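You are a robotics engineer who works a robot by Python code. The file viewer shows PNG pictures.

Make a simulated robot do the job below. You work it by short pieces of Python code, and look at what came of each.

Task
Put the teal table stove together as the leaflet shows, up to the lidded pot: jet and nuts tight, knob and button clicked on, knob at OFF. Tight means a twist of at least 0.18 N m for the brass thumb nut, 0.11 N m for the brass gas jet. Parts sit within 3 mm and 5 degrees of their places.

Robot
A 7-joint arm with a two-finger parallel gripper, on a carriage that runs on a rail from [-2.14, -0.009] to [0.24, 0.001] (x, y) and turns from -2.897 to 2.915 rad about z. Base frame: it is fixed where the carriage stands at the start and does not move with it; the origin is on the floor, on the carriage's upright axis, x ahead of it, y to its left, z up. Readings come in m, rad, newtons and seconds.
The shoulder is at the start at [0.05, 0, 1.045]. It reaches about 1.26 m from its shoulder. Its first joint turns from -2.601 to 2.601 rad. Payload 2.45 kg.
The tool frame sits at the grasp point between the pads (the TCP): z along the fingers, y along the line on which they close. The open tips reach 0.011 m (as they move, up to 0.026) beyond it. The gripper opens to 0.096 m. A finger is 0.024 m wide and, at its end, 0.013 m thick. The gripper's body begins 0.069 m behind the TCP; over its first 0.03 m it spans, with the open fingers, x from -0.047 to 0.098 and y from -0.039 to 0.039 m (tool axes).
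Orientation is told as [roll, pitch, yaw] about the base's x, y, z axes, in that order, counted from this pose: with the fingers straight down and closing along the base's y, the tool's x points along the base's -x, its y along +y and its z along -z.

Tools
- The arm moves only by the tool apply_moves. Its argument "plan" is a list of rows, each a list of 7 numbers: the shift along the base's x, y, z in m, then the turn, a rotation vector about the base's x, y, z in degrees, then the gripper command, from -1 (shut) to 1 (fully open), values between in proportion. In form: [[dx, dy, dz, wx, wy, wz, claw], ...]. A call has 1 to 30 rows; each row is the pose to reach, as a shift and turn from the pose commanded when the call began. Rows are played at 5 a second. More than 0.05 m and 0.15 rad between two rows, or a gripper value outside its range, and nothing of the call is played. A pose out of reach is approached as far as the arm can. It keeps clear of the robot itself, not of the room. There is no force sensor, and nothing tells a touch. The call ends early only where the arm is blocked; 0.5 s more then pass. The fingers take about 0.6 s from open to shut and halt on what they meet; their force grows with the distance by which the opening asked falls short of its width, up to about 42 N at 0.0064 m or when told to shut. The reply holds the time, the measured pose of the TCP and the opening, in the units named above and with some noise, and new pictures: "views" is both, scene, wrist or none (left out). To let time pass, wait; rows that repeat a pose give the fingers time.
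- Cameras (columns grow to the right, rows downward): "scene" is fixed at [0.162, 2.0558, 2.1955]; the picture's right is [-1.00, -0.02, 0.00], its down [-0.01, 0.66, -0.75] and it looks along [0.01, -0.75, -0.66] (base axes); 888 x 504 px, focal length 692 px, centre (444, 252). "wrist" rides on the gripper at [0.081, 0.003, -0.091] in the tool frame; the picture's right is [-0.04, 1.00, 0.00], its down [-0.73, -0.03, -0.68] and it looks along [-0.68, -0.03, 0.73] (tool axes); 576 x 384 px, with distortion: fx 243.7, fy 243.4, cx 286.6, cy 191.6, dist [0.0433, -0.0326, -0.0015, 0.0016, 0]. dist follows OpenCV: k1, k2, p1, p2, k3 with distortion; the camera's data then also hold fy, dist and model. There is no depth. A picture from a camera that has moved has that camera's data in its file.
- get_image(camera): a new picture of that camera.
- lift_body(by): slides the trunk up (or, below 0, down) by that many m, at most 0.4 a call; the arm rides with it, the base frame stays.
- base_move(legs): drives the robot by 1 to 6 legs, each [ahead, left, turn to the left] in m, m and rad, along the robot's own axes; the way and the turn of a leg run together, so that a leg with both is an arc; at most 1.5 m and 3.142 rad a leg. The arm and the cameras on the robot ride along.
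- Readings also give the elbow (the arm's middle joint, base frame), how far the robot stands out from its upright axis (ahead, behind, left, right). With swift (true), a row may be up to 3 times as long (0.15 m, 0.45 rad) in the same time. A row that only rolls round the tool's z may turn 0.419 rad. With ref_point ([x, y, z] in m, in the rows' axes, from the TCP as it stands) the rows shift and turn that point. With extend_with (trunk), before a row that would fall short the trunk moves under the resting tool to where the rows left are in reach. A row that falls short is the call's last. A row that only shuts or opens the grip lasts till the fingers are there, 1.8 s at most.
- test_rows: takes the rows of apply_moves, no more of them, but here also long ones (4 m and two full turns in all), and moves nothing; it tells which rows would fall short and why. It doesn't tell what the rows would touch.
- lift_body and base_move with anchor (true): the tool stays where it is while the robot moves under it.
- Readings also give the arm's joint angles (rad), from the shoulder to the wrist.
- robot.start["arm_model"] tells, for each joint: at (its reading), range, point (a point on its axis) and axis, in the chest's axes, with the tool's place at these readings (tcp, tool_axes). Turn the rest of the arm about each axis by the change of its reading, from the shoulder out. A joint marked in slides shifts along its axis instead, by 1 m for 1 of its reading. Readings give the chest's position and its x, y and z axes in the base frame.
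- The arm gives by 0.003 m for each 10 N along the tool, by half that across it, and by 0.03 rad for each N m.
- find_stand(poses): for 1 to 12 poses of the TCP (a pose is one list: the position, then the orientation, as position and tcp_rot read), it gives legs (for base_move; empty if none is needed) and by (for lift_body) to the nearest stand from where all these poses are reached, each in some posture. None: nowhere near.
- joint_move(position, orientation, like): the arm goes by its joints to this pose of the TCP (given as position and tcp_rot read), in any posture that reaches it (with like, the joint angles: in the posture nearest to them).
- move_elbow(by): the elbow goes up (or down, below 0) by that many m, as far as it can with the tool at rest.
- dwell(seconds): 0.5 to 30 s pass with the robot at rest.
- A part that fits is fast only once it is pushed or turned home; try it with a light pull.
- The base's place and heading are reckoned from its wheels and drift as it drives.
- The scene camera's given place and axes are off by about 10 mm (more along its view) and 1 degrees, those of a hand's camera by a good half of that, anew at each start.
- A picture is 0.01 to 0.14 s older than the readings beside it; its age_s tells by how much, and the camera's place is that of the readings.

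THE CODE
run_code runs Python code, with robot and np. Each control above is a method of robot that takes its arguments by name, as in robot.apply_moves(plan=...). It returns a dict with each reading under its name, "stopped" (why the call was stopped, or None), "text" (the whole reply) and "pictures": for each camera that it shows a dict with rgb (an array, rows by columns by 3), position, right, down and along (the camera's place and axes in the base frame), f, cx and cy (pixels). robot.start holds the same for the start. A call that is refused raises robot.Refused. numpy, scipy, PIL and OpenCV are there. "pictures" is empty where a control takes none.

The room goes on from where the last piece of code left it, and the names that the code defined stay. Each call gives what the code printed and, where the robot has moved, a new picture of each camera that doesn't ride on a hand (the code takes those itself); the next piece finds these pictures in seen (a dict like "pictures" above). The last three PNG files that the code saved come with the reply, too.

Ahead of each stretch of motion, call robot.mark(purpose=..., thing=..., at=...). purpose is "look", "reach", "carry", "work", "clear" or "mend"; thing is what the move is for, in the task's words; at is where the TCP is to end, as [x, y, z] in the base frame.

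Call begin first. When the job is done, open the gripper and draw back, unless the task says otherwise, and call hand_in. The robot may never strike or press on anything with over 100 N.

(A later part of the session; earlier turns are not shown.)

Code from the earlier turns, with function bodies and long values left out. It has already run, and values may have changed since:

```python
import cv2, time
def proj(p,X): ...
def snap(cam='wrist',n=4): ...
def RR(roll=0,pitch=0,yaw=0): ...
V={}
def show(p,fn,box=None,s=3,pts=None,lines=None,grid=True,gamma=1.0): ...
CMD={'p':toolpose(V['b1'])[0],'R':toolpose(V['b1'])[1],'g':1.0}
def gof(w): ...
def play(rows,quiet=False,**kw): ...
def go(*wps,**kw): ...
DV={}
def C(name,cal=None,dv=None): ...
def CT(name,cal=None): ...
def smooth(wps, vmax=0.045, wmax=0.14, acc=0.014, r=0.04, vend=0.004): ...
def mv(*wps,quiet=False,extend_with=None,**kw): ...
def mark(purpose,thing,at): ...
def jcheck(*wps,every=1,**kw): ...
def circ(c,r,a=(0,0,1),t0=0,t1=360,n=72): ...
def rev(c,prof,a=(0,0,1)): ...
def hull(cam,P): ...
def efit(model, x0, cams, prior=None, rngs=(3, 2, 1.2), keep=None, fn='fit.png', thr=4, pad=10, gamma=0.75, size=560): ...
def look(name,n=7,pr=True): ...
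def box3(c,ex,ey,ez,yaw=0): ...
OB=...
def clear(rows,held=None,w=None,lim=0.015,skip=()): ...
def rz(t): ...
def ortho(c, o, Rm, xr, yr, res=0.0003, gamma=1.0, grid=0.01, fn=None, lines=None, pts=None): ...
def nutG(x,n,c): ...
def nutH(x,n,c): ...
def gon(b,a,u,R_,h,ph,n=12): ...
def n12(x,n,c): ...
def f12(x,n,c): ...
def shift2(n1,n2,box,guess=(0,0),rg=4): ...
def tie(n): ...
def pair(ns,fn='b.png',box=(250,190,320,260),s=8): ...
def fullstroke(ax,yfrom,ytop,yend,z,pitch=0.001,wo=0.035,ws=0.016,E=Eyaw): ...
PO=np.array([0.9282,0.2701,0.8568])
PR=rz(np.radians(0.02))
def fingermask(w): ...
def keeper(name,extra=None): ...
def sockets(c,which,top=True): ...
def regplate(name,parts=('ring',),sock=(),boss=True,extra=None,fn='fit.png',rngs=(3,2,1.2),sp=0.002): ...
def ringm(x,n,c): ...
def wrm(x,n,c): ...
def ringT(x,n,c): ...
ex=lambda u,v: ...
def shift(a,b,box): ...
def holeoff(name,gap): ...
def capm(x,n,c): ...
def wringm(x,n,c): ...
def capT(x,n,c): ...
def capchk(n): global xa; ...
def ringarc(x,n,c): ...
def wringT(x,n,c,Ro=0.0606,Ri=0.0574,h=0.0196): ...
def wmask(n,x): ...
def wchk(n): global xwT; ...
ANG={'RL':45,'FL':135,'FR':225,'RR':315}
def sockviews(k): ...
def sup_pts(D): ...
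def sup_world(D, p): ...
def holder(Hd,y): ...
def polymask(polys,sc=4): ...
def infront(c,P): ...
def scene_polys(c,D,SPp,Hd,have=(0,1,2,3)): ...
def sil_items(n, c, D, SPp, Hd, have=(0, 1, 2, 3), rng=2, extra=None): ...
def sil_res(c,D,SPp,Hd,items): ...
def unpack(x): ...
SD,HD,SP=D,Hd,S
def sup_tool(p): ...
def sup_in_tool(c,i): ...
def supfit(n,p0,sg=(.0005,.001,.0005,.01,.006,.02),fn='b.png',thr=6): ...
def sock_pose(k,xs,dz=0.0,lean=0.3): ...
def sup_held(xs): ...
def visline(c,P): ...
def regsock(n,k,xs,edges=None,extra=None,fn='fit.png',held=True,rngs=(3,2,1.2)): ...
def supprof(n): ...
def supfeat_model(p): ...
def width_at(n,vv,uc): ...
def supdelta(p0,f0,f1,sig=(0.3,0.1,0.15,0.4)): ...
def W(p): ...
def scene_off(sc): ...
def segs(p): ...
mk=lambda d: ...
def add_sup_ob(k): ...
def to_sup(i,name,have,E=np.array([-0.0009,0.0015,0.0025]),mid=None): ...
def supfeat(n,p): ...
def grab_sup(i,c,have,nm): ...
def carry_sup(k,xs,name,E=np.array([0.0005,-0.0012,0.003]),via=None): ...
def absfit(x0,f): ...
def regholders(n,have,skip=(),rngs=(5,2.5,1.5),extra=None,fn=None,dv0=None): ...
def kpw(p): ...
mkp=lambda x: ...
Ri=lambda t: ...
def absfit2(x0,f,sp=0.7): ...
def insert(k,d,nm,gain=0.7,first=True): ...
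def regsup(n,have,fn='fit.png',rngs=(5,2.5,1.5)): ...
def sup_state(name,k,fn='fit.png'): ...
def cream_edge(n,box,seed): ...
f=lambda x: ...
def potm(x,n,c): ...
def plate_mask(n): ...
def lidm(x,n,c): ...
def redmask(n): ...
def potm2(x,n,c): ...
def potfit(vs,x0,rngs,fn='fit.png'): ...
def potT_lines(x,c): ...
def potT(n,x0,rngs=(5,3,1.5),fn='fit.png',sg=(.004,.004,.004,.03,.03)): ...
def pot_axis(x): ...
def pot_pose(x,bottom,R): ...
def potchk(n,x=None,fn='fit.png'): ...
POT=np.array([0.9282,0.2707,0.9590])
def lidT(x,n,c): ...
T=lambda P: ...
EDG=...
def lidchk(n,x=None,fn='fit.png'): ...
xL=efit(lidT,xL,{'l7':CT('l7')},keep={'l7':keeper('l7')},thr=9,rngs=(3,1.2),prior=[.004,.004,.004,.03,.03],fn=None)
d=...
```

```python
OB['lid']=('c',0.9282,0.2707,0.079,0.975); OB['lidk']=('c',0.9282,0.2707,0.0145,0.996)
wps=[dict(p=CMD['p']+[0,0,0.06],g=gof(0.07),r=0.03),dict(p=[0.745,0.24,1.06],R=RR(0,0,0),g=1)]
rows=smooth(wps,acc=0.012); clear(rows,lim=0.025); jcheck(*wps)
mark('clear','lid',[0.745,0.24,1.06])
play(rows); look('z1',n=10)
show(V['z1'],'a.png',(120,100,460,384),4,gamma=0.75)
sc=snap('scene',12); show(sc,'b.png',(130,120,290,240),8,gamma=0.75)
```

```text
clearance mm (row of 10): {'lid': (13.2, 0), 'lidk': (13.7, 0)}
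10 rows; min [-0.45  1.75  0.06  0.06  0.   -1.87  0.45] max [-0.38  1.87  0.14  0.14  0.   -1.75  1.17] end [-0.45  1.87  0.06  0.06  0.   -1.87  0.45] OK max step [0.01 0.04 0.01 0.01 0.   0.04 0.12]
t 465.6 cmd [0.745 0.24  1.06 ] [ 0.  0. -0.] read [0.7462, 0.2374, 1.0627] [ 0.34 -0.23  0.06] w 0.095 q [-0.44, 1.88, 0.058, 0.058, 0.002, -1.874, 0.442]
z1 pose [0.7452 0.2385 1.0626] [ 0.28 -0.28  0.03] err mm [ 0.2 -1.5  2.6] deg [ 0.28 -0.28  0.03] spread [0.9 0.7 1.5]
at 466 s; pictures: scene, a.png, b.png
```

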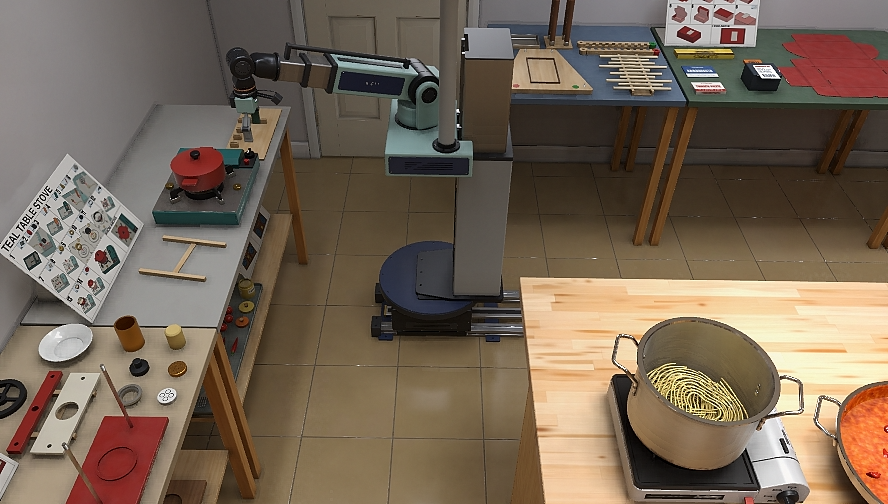

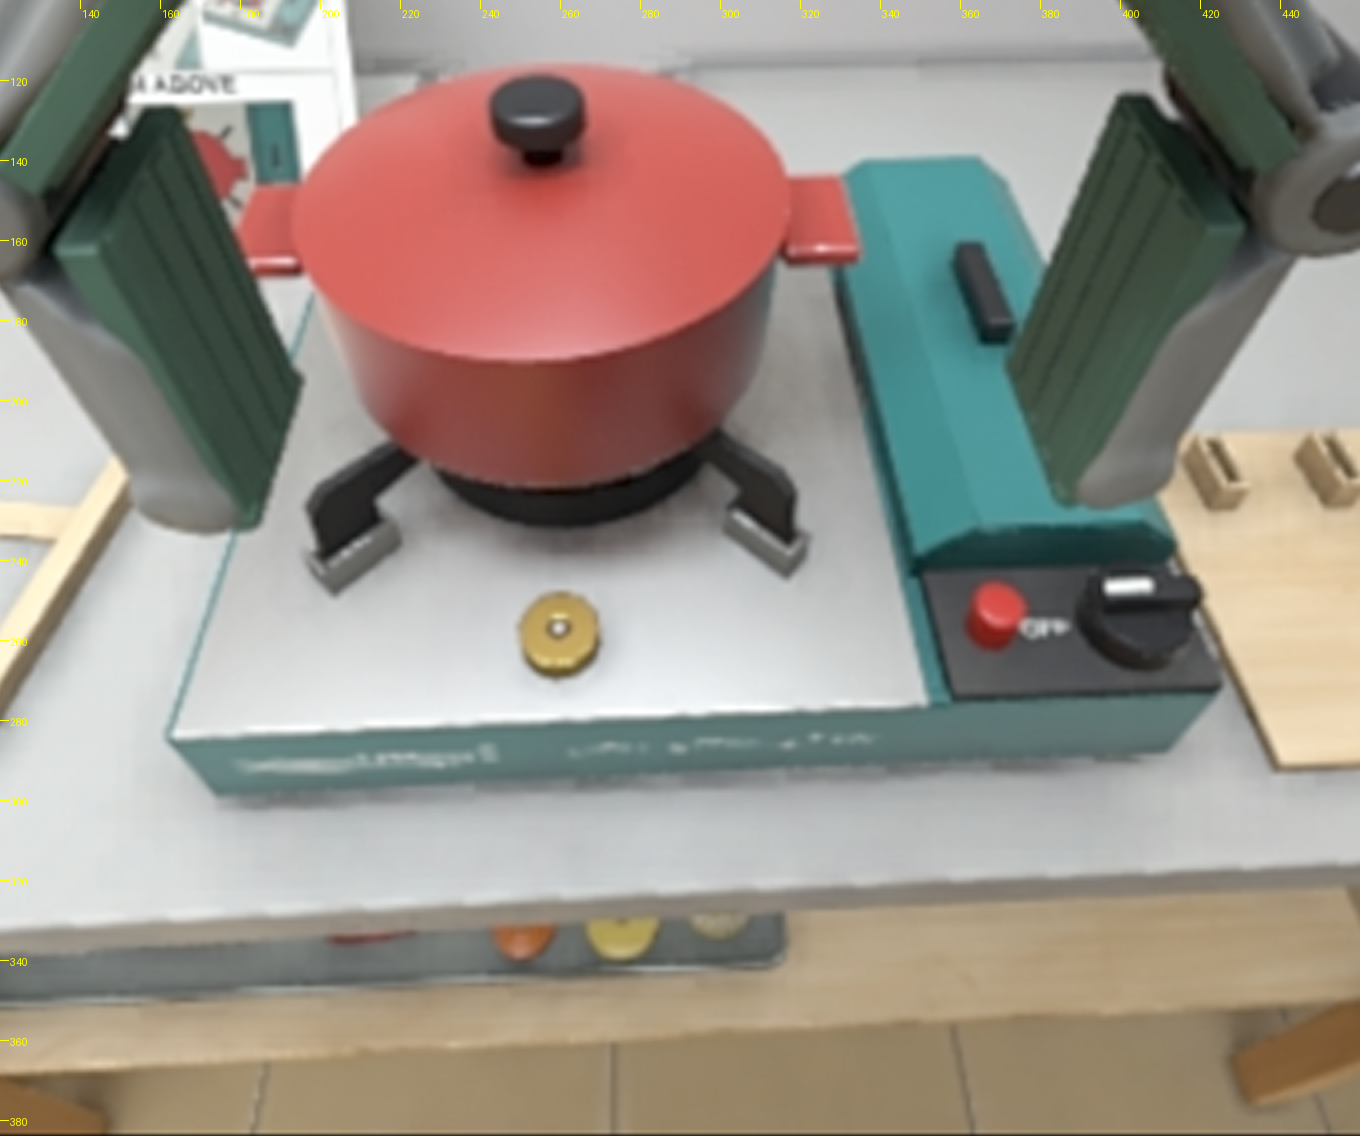

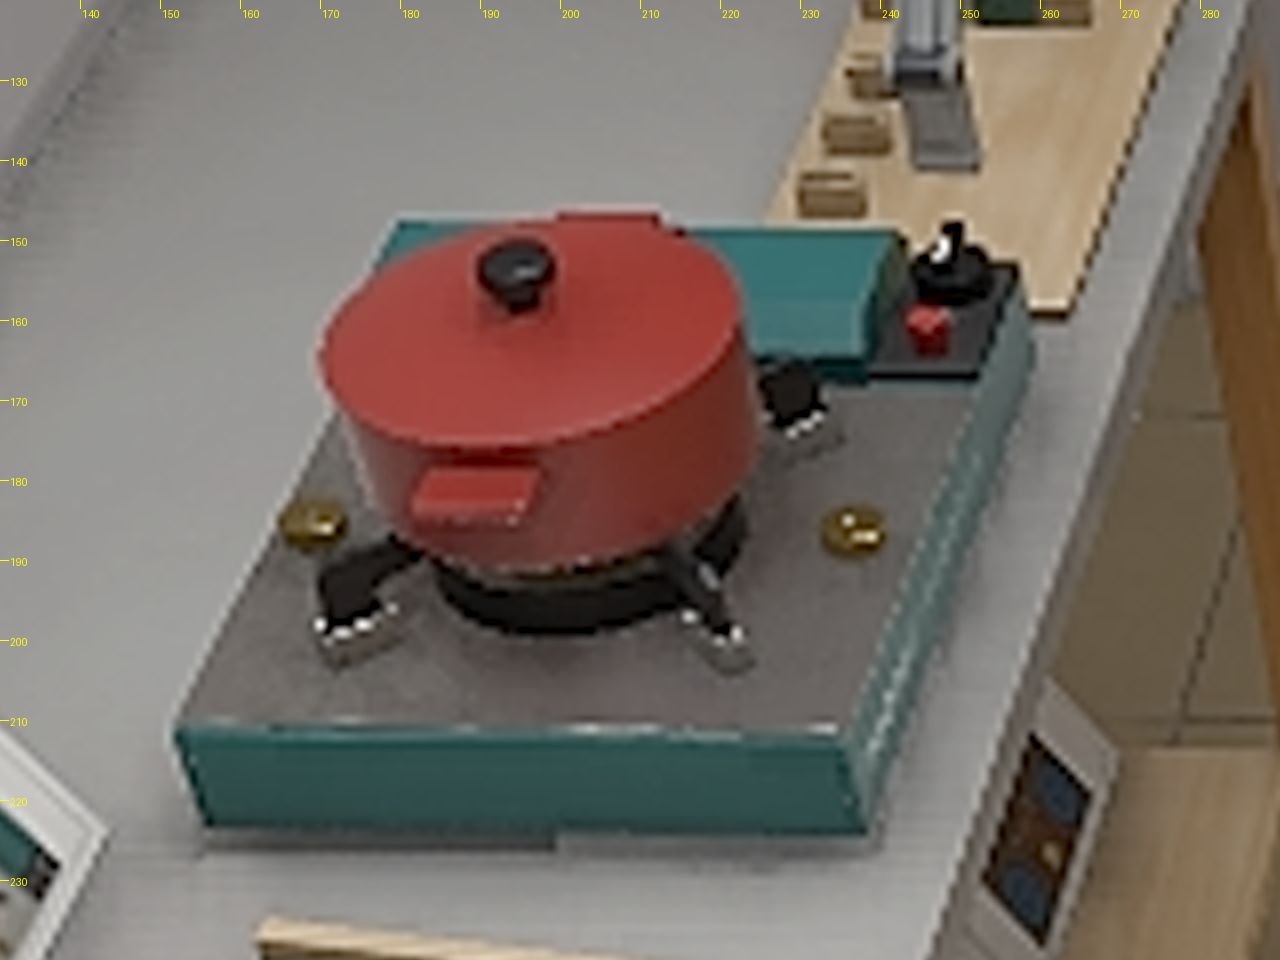

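```python
n='z1'; c0=C(n,dv=np.zeros(6)); L3=[P[visline(c0,P)] for P in (EDG[0],EDG[1],EDG[3])]
M=cv2.dilate(polymask([hull(c0,rev([POT[0],POT[1],0.9],[(0.079,0),(0.105,0.06)]))],1),np.ones((5,5),np.uint8))
DV[n]=efit(lambda xx,nn,c:[proj(C(n,dv=xx),P) for P in L3]+[proj(C(n,dv=xx),circ(PO+[0,0,0],0.0606,t0=0,t1=360))],np.zeros(6),{n:c0},prior=[.001]*3+[.002,.002,.002],keep={n:keeper(n,lambda u,v:not M[int(v),int(u)] and v>200)},fn=None,thr=4,rngs=(2,1.2)); c=C(n)
def fin(x,nn,cc):
    b=np.array(x[:3]); a=np.array([x[3],x[4],1]); a/=np.linalg.norm(a)
    return [proj(cc,circ(b,0.0785,a)),hull(cc,rev(b,[(0.0144,0.0222),(0.0144,0.0312),(0.0134,0.0322)],a))]
x=efit(fin,[0.9282,0.2705,0.9636,0,0],{n:c},keep={n:keeper(n)},thr=8,rngs=(2,1.2),prior=[.004,.004,.002,.02,.02],fn=None); print('lid - burner axis mm',((x[:3]-[PO[0],PO[1],0.959])*1e3).round(1),'tilt',np.degrees(x[3:]).round(2))
Ls=fin(x,n,c)+[hull(c,rev([PO[0],PO[1],0.9005],[(0.0765,0.001),(0.079,0.058)]))]+[hull(c,box3([PO[0],PO[1],0.944],[-0.0205,0.0205],[s*0.079,s*0.101],[0,0.007])) for s in (-1,1)]
for k in ('FL','FR'):
    Rs=PR@rz(np.radians(ANG[k]+180)); o=PO+PR@rz(np.radians(ANG[k]))@[0.1,0,0]; Ls+=[hull(c,P@Rs.T+o) for P in sup_pts(SD)]
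show(V[n],'a.png',(170,105,350,260),7,gamma=0.75,lines=Ls)
ortho(c,np.array([0.8206,0.0838,0.885]),np.eye(3),(-0.025,0.025),(-0.03,0.055),res=0.0001,gamma=0.6,grid=0.005,fn='b.png')
show(V['w4'],'c.png',(110,75,210,150),9,gamma=1.0)
```

```text
fit [ 0.0002  0.0001 -0.0016  0.0014 -0.0003  0.0013] sd [0.0011 0.001  0.0026 0.0004 0.0005 0.0006] rms px 0.35 n 260
fit [ 0.927   0.2703  0.9645  0.0034 -0.0006] sd [0.0008 0.0002 0.0006 0.0046 0.0046] rms px 0.23 n 261
lid - burner axis mm [-1.2  0.2  5.5] tilt [ 0.2  -0.04]
at 466 s; pictures: a.png, b.png, c.png
```

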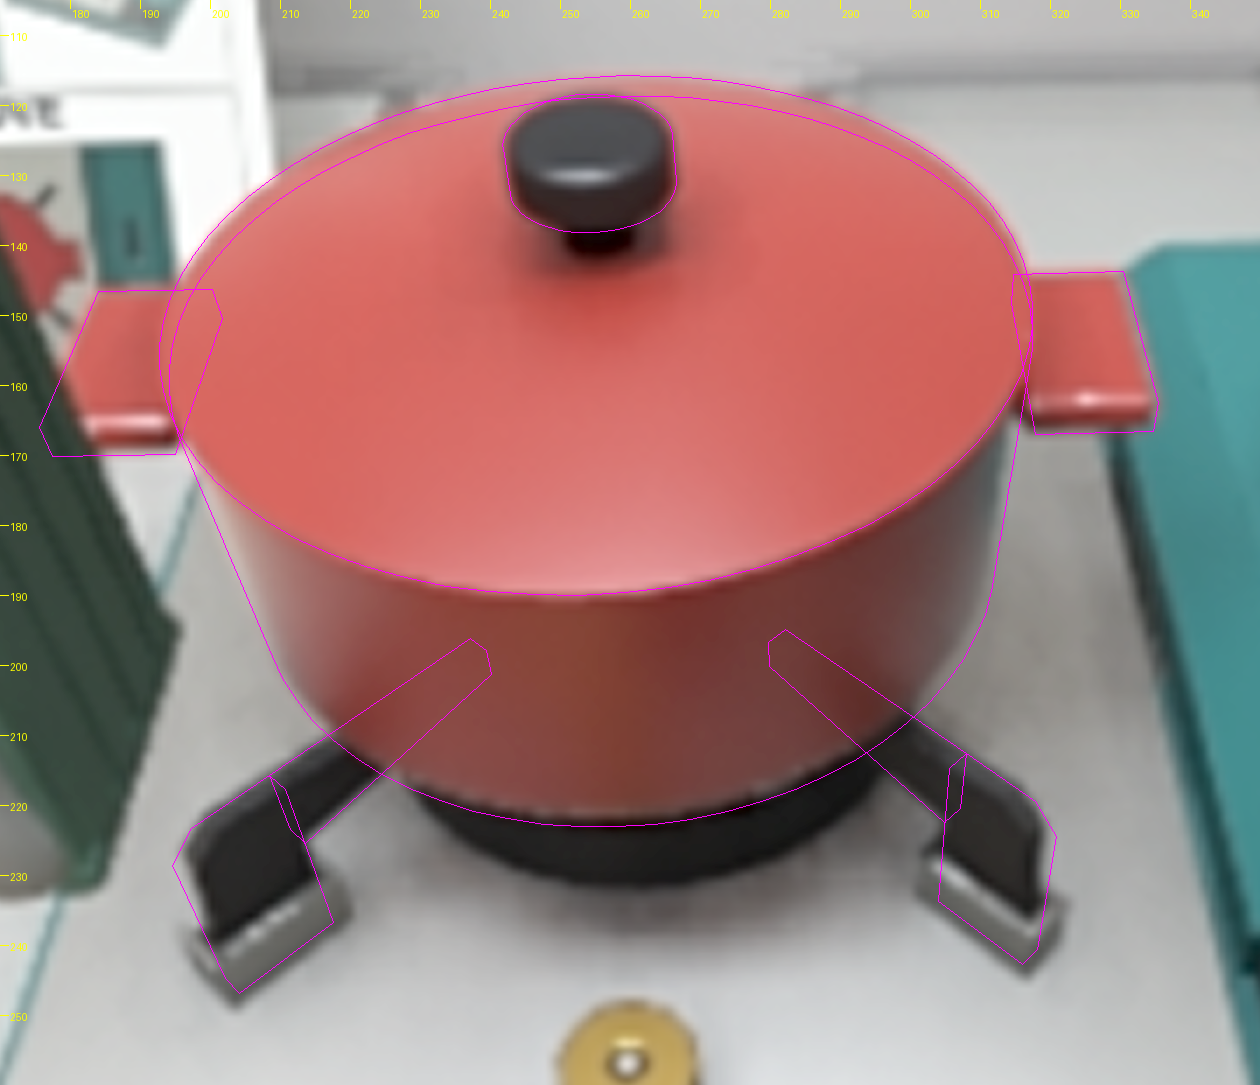

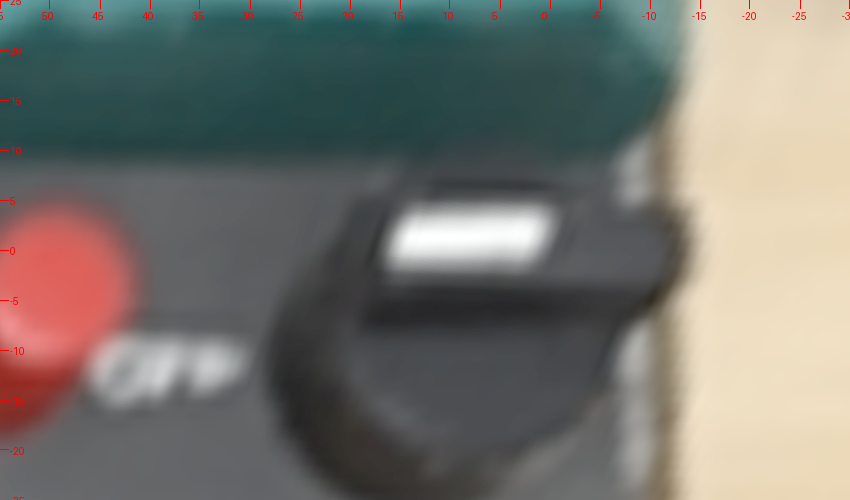

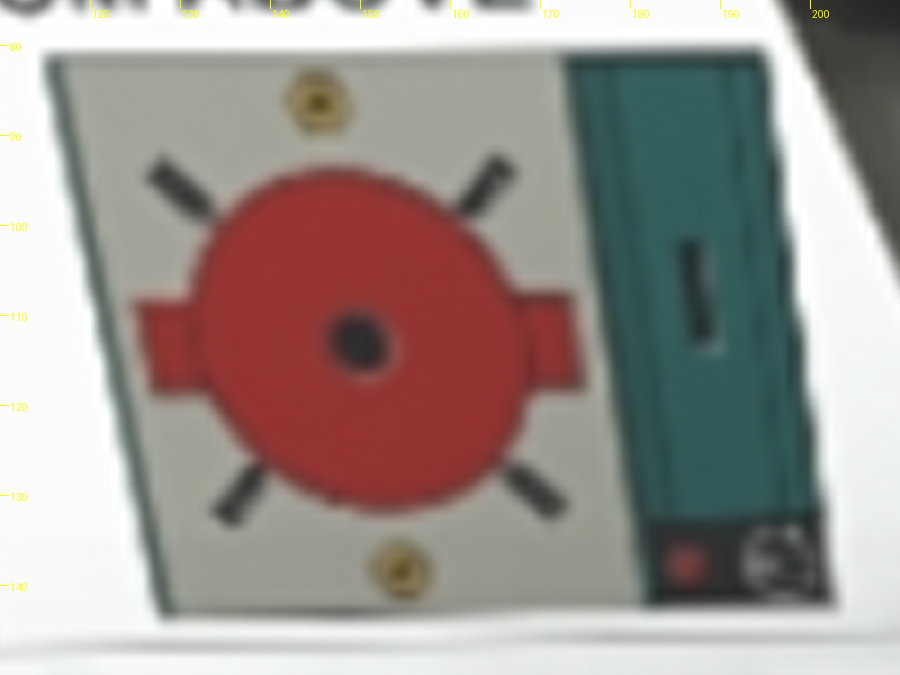

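Request:
hand_in()

```text
Handed in.
```

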